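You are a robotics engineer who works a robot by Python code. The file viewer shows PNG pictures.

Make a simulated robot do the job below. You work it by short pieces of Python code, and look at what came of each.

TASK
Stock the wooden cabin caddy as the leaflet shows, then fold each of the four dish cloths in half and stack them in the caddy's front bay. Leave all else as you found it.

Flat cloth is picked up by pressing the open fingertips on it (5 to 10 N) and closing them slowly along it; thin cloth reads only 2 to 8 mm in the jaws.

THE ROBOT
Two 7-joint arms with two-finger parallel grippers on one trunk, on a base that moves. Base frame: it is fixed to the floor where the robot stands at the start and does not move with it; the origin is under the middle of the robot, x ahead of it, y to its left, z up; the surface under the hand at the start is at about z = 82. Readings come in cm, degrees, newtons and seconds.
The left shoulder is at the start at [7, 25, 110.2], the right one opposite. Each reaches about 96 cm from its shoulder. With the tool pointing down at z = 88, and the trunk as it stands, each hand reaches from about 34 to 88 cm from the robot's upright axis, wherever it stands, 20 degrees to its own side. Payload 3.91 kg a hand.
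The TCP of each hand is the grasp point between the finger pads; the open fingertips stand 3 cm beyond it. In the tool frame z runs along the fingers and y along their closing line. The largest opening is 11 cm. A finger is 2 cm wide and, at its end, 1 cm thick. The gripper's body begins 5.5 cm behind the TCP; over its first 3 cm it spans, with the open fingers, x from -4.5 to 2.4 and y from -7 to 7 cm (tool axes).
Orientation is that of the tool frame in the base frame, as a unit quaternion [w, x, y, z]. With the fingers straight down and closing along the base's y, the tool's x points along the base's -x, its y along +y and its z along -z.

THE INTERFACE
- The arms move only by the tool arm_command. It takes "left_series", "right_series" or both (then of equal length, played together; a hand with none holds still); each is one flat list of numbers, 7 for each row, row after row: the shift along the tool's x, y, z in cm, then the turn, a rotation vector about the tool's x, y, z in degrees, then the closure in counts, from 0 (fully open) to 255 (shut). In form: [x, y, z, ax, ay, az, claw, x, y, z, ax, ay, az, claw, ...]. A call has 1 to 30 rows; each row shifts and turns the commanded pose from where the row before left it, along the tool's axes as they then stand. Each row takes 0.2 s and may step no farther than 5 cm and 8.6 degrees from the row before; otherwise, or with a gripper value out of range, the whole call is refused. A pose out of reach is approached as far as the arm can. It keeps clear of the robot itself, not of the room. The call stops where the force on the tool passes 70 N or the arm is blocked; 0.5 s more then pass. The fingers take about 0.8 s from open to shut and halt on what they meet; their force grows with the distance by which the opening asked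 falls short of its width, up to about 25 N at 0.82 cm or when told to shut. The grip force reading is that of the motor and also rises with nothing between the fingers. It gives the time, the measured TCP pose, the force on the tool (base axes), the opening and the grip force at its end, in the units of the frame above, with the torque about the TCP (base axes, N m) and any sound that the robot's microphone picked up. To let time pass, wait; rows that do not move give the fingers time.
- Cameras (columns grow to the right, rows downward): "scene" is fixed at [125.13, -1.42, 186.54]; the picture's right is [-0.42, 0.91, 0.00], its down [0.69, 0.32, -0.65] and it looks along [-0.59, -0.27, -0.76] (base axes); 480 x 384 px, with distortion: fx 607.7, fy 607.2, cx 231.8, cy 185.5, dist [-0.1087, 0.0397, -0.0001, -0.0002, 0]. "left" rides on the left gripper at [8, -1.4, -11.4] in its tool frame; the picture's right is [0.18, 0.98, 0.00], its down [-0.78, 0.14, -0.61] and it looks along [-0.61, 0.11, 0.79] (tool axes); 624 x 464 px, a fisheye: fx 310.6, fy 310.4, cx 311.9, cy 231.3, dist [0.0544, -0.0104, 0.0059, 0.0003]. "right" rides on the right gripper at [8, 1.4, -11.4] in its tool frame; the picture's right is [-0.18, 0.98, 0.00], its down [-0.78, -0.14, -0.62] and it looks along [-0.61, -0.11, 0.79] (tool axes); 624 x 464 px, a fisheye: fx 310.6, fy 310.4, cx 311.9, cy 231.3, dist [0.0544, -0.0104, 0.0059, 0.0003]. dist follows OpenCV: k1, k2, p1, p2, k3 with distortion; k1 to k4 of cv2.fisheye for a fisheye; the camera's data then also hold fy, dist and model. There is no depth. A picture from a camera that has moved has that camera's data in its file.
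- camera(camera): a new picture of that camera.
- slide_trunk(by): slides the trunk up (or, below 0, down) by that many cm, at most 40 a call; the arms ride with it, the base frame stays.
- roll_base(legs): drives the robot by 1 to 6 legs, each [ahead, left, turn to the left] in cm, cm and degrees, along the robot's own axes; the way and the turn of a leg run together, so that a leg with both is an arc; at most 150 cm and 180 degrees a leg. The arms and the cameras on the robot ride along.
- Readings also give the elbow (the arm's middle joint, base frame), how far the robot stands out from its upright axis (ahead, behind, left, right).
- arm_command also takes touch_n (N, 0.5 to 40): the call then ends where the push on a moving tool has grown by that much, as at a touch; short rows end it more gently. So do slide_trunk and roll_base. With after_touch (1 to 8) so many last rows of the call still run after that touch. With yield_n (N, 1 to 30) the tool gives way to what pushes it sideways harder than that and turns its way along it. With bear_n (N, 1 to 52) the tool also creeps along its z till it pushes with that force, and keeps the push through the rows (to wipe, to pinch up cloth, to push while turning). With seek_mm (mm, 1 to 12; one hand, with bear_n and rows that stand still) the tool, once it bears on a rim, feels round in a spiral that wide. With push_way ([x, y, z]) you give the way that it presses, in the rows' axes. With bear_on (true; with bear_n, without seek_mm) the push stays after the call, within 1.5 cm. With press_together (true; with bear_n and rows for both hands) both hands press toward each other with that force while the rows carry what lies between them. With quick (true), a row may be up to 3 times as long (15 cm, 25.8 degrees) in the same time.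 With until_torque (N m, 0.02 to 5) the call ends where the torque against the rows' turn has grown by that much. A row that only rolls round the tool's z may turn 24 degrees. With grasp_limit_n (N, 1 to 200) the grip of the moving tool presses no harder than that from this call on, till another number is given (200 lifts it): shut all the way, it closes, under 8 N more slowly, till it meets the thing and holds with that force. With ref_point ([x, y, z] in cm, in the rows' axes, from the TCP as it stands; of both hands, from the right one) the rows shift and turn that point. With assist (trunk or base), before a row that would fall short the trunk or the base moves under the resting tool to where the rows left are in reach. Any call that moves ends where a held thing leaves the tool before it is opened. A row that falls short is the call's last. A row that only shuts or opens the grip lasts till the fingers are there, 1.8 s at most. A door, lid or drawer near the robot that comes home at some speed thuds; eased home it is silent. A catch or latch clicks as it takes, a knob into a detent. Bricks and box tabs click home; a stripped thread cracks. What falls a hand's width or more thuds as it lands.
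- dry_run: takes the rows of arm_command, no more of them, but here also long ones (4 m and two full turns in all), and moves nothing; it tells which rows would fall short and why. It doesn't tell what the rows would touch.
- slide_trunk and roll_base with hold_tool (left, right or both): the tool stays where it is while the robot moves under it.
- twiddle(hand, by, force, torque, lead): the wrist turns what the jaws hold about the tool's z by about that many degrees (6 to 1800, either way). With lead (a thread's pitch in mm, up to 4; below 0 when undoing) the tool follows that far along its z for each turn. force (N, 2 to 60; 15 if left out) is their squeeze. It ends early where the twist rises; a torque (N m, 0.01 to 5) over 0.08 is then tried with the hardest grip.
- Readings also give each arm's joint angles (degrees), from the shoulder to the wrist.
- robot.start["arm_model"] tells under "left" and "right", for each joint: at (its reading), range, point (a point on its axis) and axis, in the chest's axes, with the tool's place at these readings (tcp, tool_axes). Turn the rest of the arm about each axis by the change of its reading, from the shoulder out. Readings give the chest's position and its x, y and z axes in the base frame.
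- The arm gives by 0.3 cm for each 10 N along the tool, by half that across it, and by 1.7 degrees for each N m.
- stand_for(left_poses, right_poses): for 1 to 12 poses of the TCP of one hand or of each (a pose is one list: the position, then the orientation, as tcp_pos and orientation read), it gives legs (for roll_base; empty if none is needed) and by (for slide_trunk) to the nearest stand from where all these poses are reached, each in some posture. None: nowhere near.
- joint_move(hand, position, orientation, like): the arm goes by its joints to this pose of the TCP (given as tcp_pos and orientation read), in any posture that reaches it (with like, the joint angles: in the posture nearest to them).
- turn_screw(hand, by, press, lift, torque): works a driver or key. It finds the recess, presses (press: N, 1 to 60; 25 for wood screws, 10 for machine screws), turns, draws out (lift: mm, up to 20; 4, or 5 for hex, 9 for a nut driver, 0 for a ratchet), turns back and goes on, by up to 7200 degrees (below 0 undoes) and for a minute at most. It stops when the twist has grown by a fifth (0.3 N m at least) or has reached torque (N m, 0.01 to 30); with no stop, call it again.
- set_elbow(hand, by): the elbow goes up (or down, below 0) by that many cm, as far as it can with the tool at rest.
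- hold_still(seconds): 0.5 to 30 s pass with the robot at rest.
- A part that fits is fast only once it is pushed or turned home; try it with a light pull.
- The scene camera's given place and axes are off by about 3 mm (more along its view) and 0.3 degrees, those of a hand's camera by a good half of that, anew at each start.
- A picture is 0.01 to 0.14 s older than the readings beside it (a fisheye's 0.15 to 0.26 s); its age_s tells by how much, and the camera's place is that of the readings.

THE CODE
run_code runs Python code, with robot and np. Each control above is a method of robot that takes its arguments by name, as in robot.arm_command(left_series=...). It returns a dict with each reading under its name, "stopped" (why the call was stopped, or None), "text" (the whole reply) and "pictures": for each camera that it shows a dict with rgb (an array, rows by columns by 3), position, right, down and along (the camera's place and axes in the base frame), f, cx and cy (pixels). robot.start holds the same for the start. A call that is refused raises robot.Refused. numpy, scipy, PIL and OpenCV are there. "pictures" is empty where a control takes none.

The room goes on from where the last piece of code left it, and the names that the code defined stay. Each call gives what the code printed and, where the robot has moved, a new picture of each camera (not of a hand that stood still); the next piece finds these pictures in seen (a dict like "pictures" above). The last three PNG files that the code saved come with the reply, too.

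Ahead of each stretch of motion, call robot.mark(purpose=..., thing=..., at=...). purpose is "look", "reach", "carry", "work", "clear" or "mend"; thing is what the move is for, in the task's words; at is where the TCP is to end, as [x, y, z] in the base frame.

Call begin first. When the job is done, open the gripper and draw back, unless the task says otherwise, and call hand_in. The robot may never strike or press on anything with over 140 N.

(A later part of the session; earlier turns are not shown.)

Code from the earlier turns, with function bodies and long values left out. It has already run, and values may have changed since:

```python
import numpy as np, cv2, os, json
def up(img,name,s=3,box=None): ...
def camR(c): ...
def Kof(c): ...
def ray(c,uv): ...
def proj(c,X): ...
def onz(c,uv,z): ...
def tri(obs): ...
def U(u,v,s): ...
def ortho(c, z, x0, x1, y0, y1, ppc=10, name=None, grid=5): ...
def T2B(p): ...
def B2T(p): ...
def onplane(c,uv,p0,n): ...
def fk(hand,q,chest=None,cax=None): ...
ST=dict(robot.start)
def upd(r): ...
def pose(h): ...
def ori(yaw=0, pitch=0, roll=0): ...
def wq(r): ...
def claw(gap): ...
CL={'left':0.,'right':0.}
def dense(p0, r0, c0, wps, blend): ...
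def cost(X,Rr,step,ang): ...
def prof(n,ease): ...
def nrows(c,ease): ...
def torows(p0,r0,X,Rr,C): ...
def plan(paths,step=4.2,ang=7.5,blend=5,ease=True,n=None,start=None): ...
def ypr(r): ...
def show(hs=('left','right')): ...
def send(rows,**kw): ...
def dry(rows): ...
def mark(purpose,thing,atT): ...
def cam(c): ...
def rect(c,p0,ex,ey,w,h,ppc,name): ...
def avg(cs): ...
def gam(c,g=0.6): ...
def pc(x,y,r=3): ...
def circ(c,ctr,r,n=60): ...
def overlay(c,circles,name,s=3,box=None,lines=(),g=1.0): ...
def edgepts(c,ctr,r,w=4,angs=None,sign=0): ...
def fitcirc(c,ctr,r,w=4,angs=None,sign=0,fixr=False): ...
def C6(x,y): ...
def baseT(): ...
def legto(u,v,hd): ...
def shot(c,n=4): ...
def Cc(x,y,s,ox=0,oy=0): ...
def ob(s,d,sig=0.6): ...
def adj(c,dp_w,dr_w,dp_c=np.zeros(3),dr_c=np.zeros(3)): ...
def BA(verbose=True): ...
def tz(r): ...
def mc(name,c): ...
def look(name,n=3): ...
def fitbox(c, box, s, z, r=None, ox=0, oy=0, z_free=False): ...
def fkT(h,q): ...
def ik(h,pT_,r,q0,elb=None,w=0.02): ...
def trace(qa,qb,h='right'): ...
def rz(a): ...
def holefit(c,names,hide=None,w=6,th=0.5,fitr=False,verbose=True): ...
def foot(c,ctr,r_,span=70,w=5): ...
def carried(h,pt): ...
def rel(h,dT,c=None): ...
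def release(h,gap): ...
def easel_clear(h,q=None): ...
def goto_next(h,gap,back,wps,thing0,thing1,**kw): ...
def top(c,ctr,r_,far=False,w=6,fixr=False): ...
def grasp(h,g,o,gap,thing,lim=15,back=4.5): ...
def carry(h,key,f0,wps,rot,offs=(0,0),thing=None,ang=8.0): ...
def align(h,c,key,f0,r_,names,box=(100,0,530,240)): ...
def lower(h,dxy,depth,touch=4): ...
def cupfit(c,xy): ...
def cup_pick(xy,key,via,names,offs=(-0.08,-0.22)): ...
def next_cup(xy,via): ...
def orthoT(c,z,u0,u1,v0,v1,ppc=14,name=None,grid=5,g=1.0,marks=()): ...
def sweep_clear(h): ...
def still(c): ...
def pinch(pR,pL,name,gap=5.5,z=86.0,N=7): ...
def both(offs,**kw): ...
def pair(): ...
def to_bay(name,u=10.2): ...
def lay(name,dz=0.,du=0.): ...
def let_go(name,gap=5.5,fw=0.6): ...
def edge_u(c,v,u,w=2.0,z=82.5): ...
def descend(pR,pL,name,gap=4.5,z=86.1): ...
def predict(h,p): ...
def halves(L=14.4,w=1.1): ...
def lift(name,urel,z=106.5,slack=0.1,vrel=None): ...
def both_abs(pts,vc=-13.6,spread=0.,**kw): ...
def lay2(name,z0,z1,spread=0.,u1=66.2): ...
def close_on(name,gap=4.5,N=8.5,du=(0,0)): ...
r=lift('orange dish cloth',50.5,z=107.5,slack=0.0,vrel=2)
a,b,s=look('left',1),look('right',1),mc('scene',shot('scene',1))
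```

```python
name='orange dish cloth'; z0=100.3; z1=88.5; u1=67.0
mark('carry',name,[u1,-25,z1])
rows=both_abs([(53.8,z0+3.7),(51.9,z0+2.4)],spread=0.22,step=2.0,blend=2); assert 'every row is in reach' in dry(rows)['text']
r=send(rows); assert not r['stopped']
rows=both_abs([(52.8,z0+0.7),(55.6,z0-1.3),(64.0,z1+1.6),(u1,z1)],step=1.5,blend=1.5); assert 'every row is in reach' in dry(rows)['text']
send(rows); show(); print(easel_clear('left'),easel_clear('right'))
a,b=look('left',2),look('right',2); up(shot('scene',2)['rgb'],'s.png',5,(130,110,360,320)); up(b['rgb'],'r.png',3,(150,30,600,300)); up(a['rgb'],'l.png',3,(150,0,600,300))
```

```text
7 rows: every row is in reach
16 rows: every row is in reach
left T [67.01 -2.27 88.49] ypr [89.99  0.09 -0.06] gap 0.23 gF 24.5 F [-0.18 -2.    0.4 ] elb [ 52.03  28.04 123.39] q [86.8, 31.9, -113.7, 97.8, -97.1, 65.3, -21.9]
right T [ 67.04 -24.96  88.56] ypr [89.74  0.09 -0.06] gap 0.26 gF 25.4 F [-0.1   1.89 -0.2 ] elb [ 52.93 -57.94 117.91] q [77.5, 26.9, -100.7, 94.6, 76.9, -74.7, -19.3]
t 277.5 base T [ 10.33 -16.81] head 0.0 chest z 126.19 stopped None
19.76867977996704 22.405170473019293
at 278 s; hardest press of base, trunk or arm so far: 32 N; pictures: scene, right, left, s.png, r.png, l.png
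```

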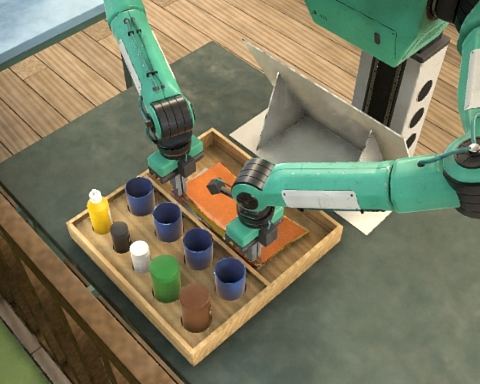

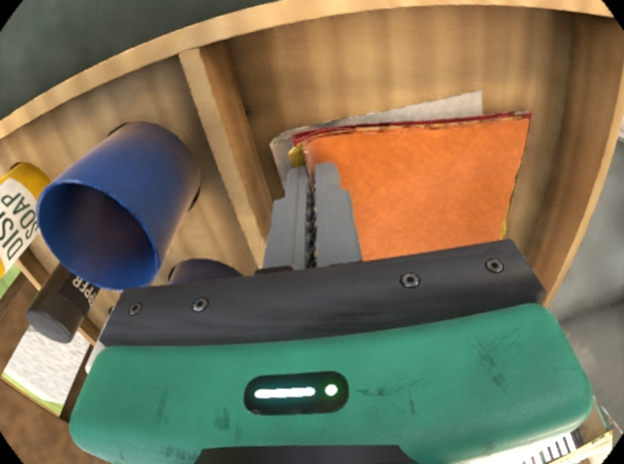

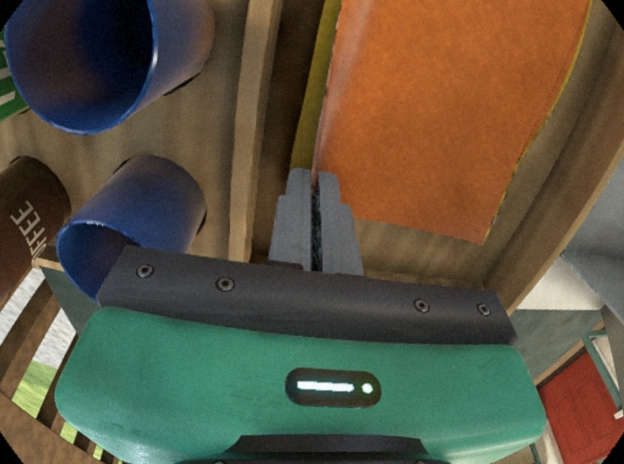

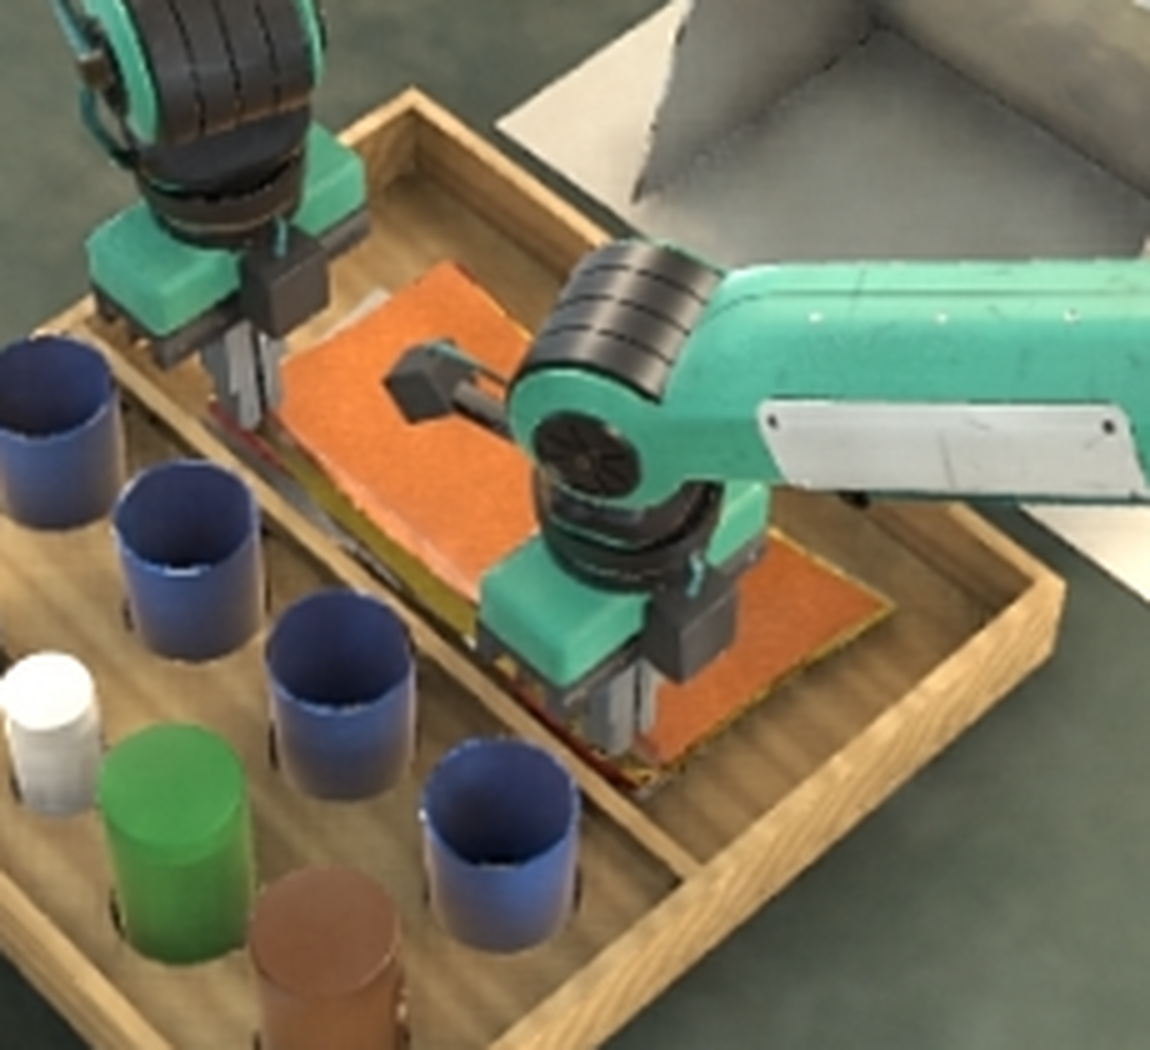

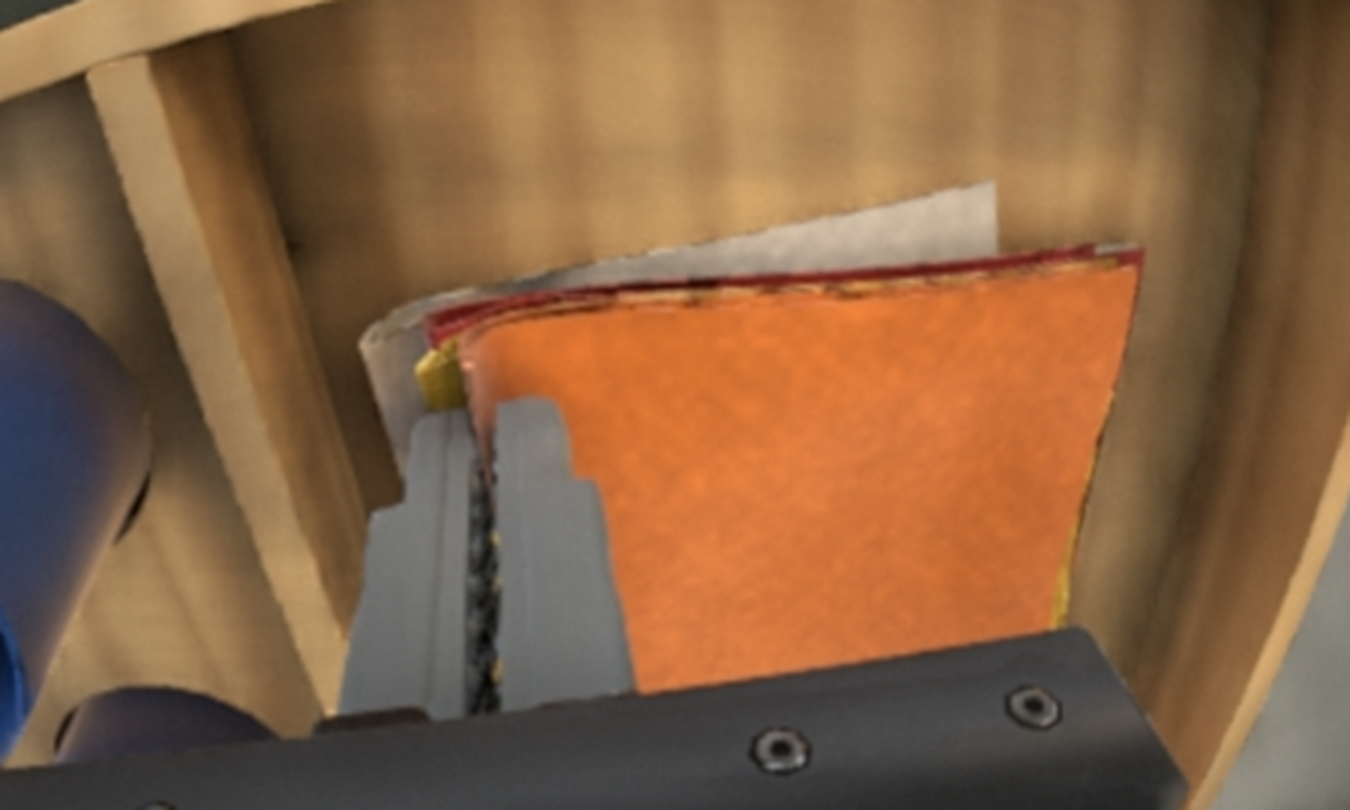

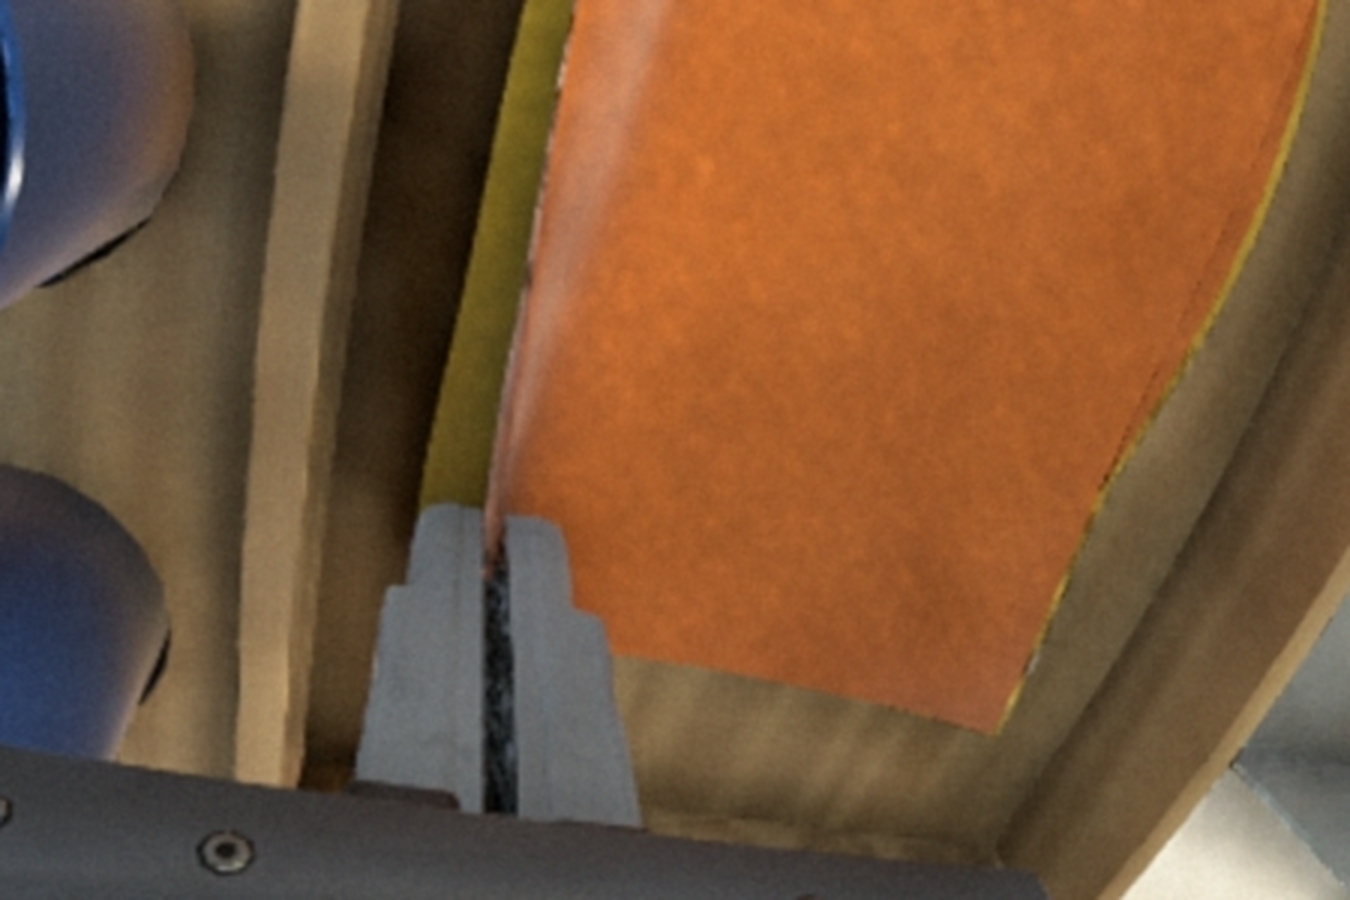

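```python
show()
print(CL)
```

```text
left T [67.01 -2.27 88.49] ypr [89.99  0.09 -0.06] gap 0.23 gF 24.5 F [-0.18 -2.    0.4 ] elb [ 52.03  28.04 123.39] q [86.8, 31.9, -113.7, 97.8, -97.1, 65.3, -21.9]
right T [ 67.04 -24.96  88.56] ypr [89.74  0.09 -0.06] gap 0.26 gF 25.4 F [-0.1   1.89 -0.2 ] elb [ 52.93 -57.94 117.91] q [77.5, 26.9, -100.7, 94.6, 76.9, -74.7, -19.3]
t 277.5 base T [ 10.33 -16.81] head 0.0 chest z 126.19 stopped None
{'left': 255.0, 'right': 255.0}
at 278 s; hardest press of base, trunk or arm so far: 32 N; pictures: none, as the robot has not moved
```

```python
def let_go_final(name,fw=0.5):
    mark('clear',name,[66,-25,105])
    rows={}
    for h in('left','right'):
        r=[rel(h,[fw*0.4,0,0.05],claw(0.9)),rel(h,[fw*0.6,0,0.1],claw(1.6)),rel(h,[0.1,0,0.1],claw(1.6)),rel(h,[0.5,0,0.7],claw(1.6)),rel(h,[0.6,0,1.2],claw(1.6)),rel(h,[0.2,0,2.2],claw(1.6))]
        for dz,g in ((3.5,claw(2.4)),(3.8,claw(3.8)),(3.6,claw(6.5)),(2.6,claw(9)),(1.0,0)): r.append(rel(h,[-0.4,0,dz],g))
        rows[h]=r
    t=dry(rows)['text']; print(t[:300])
    assert 'every row is in reach' in t
    send(rows); show(); print(sweep_clear('left'),sweep_clear('right'))
    a,b=look('left',3),look('right',3); s=shot('scene',3); up(s['rgb'],'s.png',5,(130,110,360,320))
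    orthoT(b,83.5,46,74,-36,10,26,'r.png'); orthoT(a,83.5,46,74,-20,10,26,'l.png'); return a,b,s
a,b,s=let_go_final('orange dish cloth')
```

```text
11 rows: every row is in reach
every row is in reach
left T [ 66.83  -2.3  107.41] ypr [89.9   0.31 -0.35] gap 11.0 gF 0.0 F [ 0.39 -0.17 -0.1 ] elb [ 50.04  30.37 132.89] q [102.8, 35.9, -105.4, 104.9, -82.5, 79.9, -23.1]
right T [ 66.82 -24.95 107.49] ypr [89.9  -0.07 -0.51] gap 10.97 gF 0.1 F [-0.45 -0.5   0.  ] elb [ 52.93 -59.64 127.51] q [92.5, 29.6, -92.1, 102.0, 91.2, -88.5, -17.5]
t 280.2 base T [ 10.33 -16.81] head 0.0 chest z 125.99 stopped None
22.125262546069237 18.719790298144204
at 280 s; hardest press of base, trunk or arm so far: 32 N; pictures: scene, right, left, s.png, r.png, l.png
```

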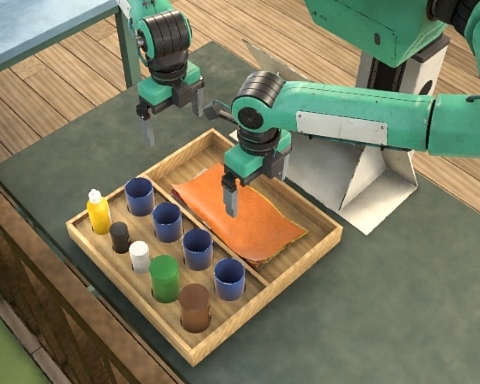

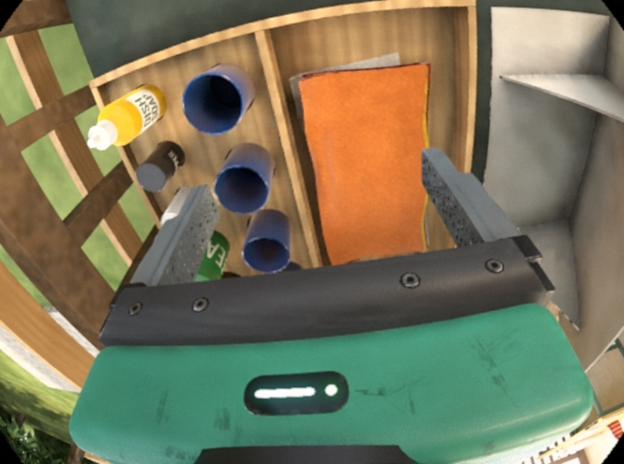

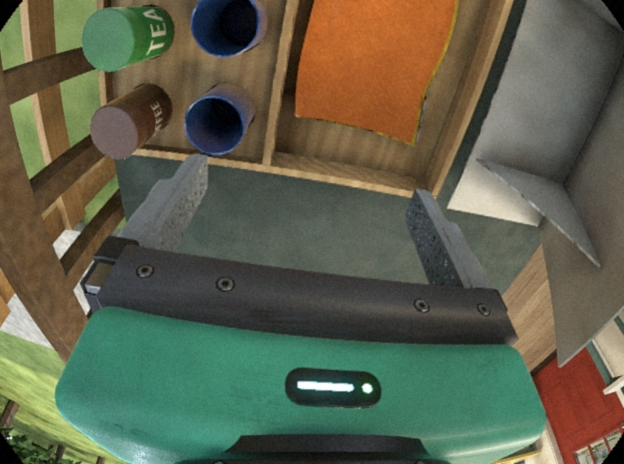

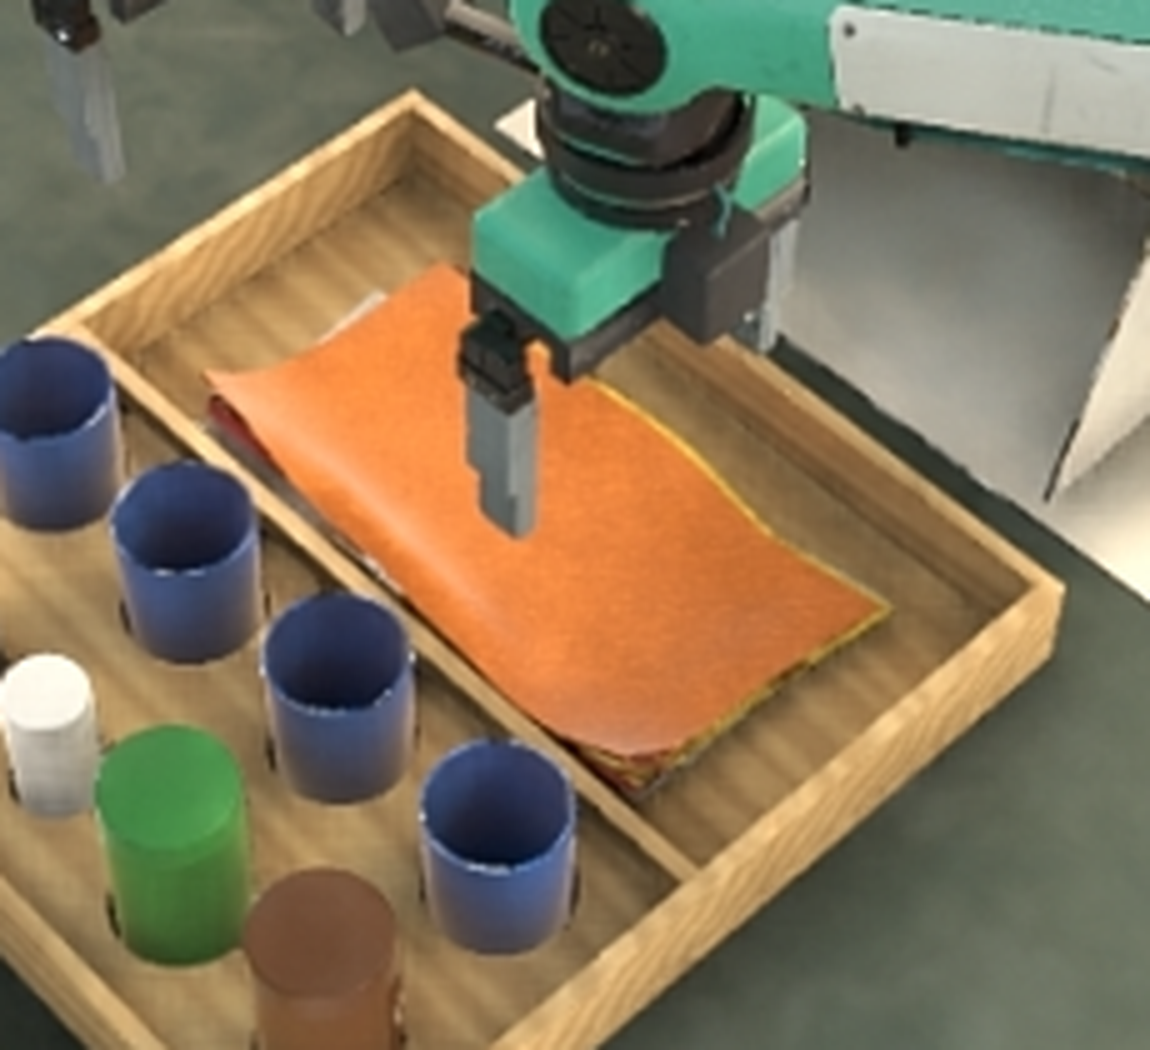

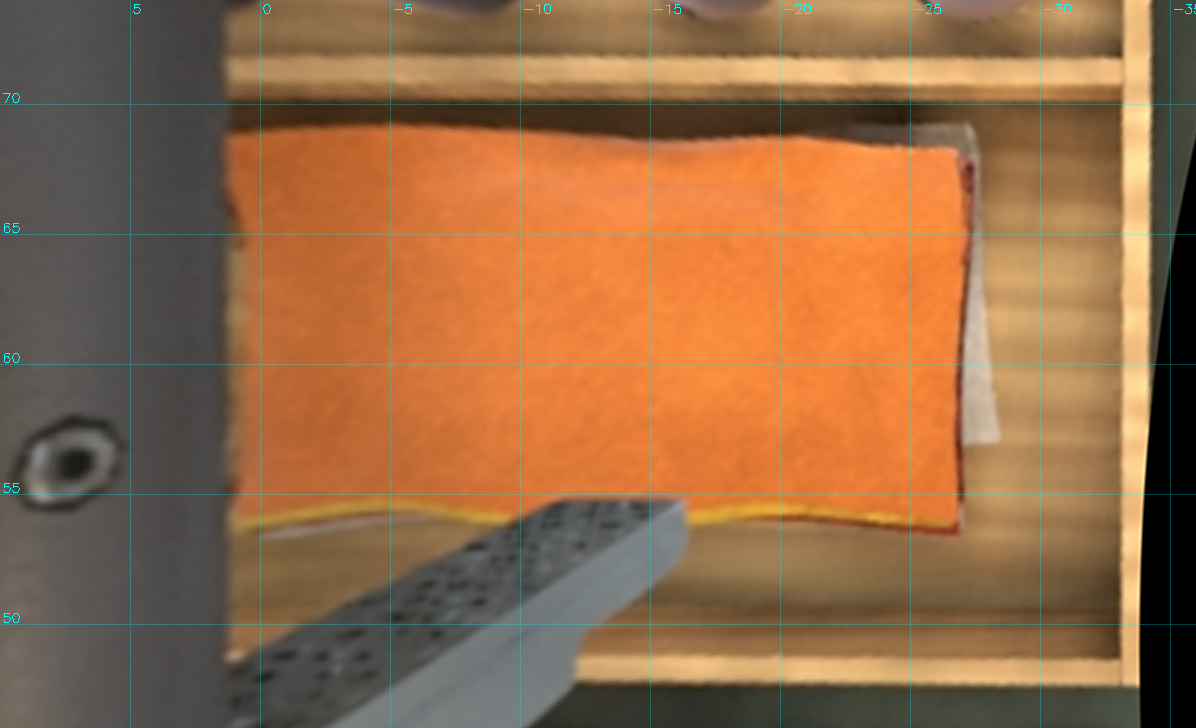

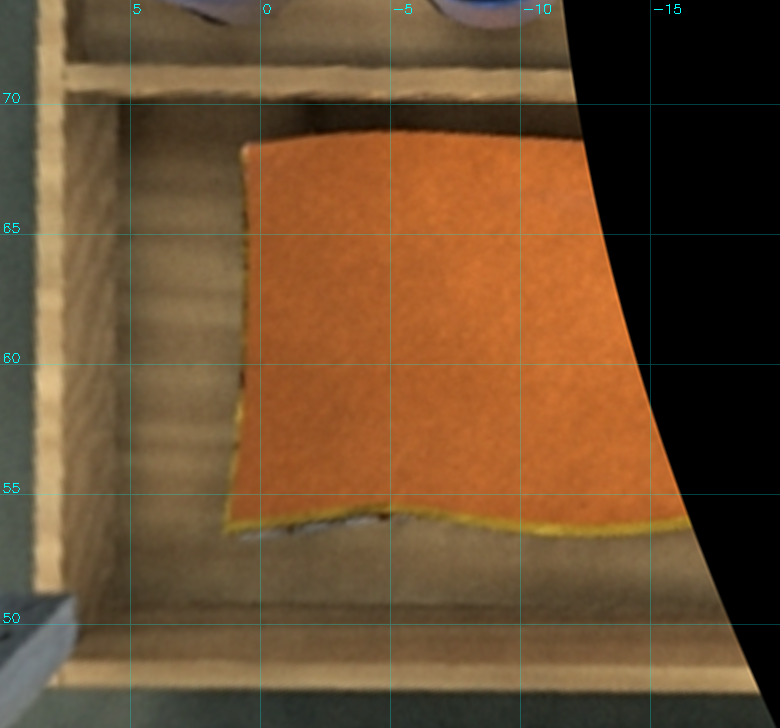

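```python
up(b['rgb'],'r.png',5,(270,35,460,150))
up(a['rgb'],'l.png',5,(270,20,470,170))
s2=shot('scene',4); up(s2['rgb'],'s.png',4,(55,115,355,375))
```

```text
at 280 s; hardest press of base, trunk or arm so far: 32 N; pictures: r.png, l.png, s.png
```

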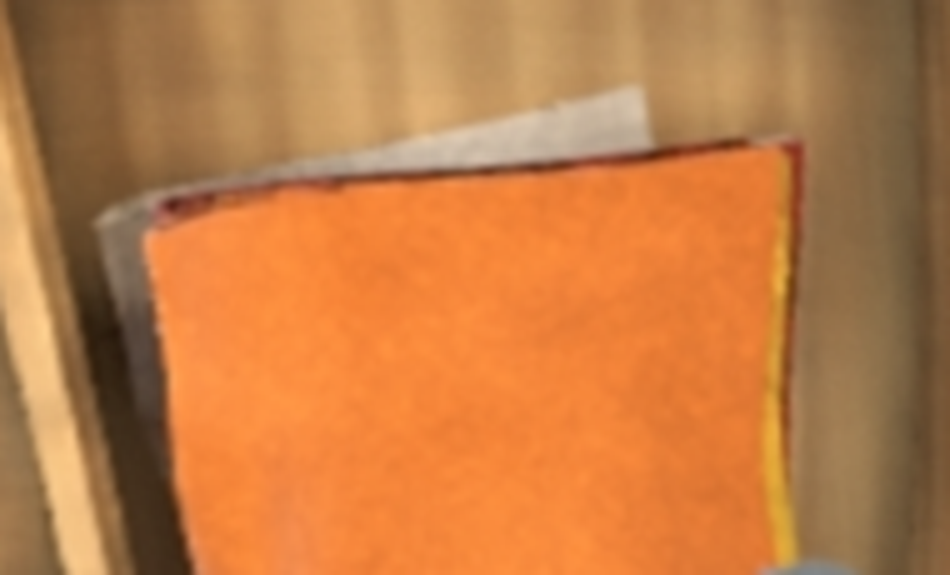

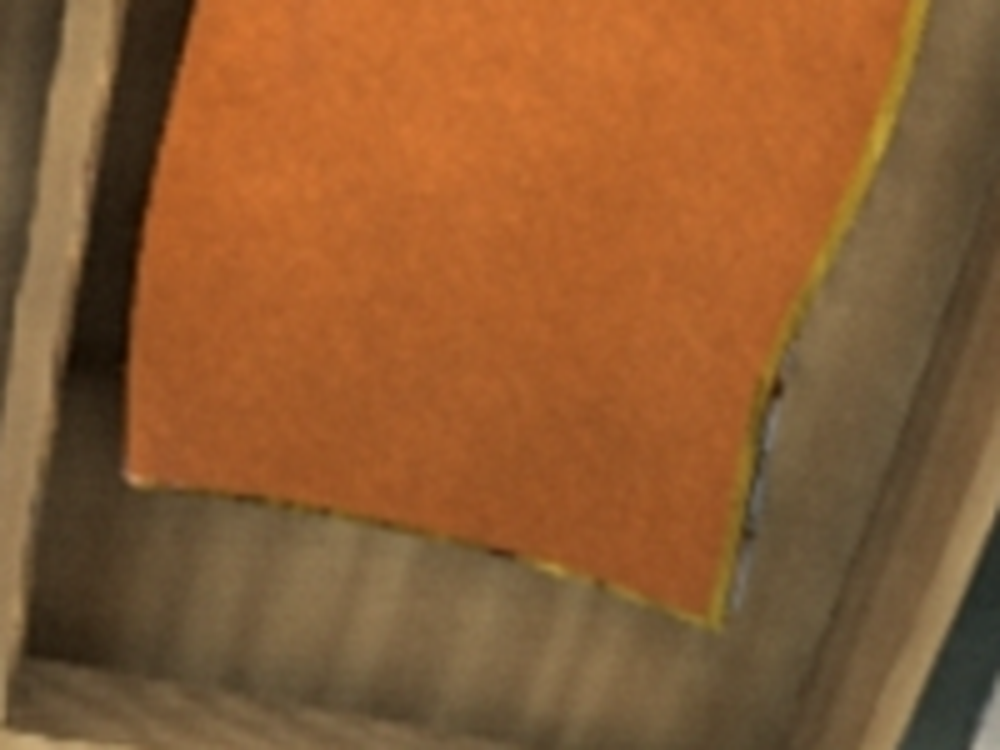

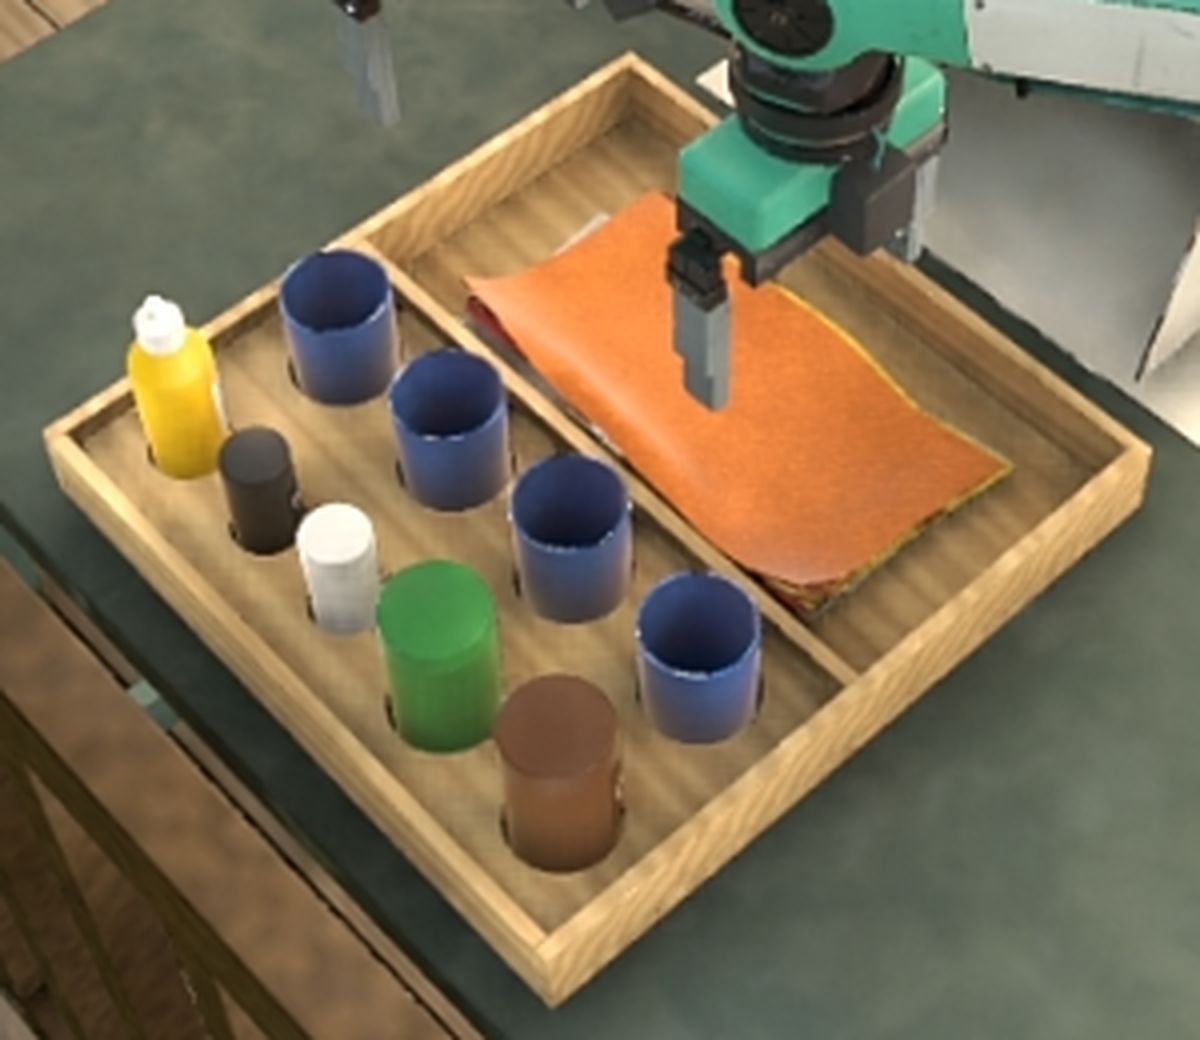

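```python
sc=look('scene',3)
def P(x,y,x0,y0,k): return (x0+x/k-0.5,y0+y/k-0.5)
for nm,obs in {'right fold end':[(sc,P(466,277,55,115,4)),(b,P(146,234,270,35,5))],
               'right open corner':[(sc,P(655,190,55,115,4)),(b,P(780,148,270,35,5))],
               'left fold end':[(sc,P(815,585,55,115,4)),(a,P(130,482,270,20,5))],
               'left open corner':[(sc,P(1003,465,55,115,4)),(a,P(708,618,270,20,5))]}.items():
    X,e=tri(obs); print(nm,np.round(B2T(X),1),np.round(e,2))
```

```text
right fold end [ 67.6 -27.1  86.8] [0.37 0.37]
right open corner [ 53.8 -26.7  83.7] [0.21 0.21]
left fold end [68.  -0.1 86.6] [0.41 0.41]
left open corner [54.3  0.8 84.7] [0.06 0.06]
at 280 s; hardest press of base, trunk or arm so far: 32 N; pictures: none, as the robot has not moved
```

Request:
hand_in()

```text
Handed in.
```

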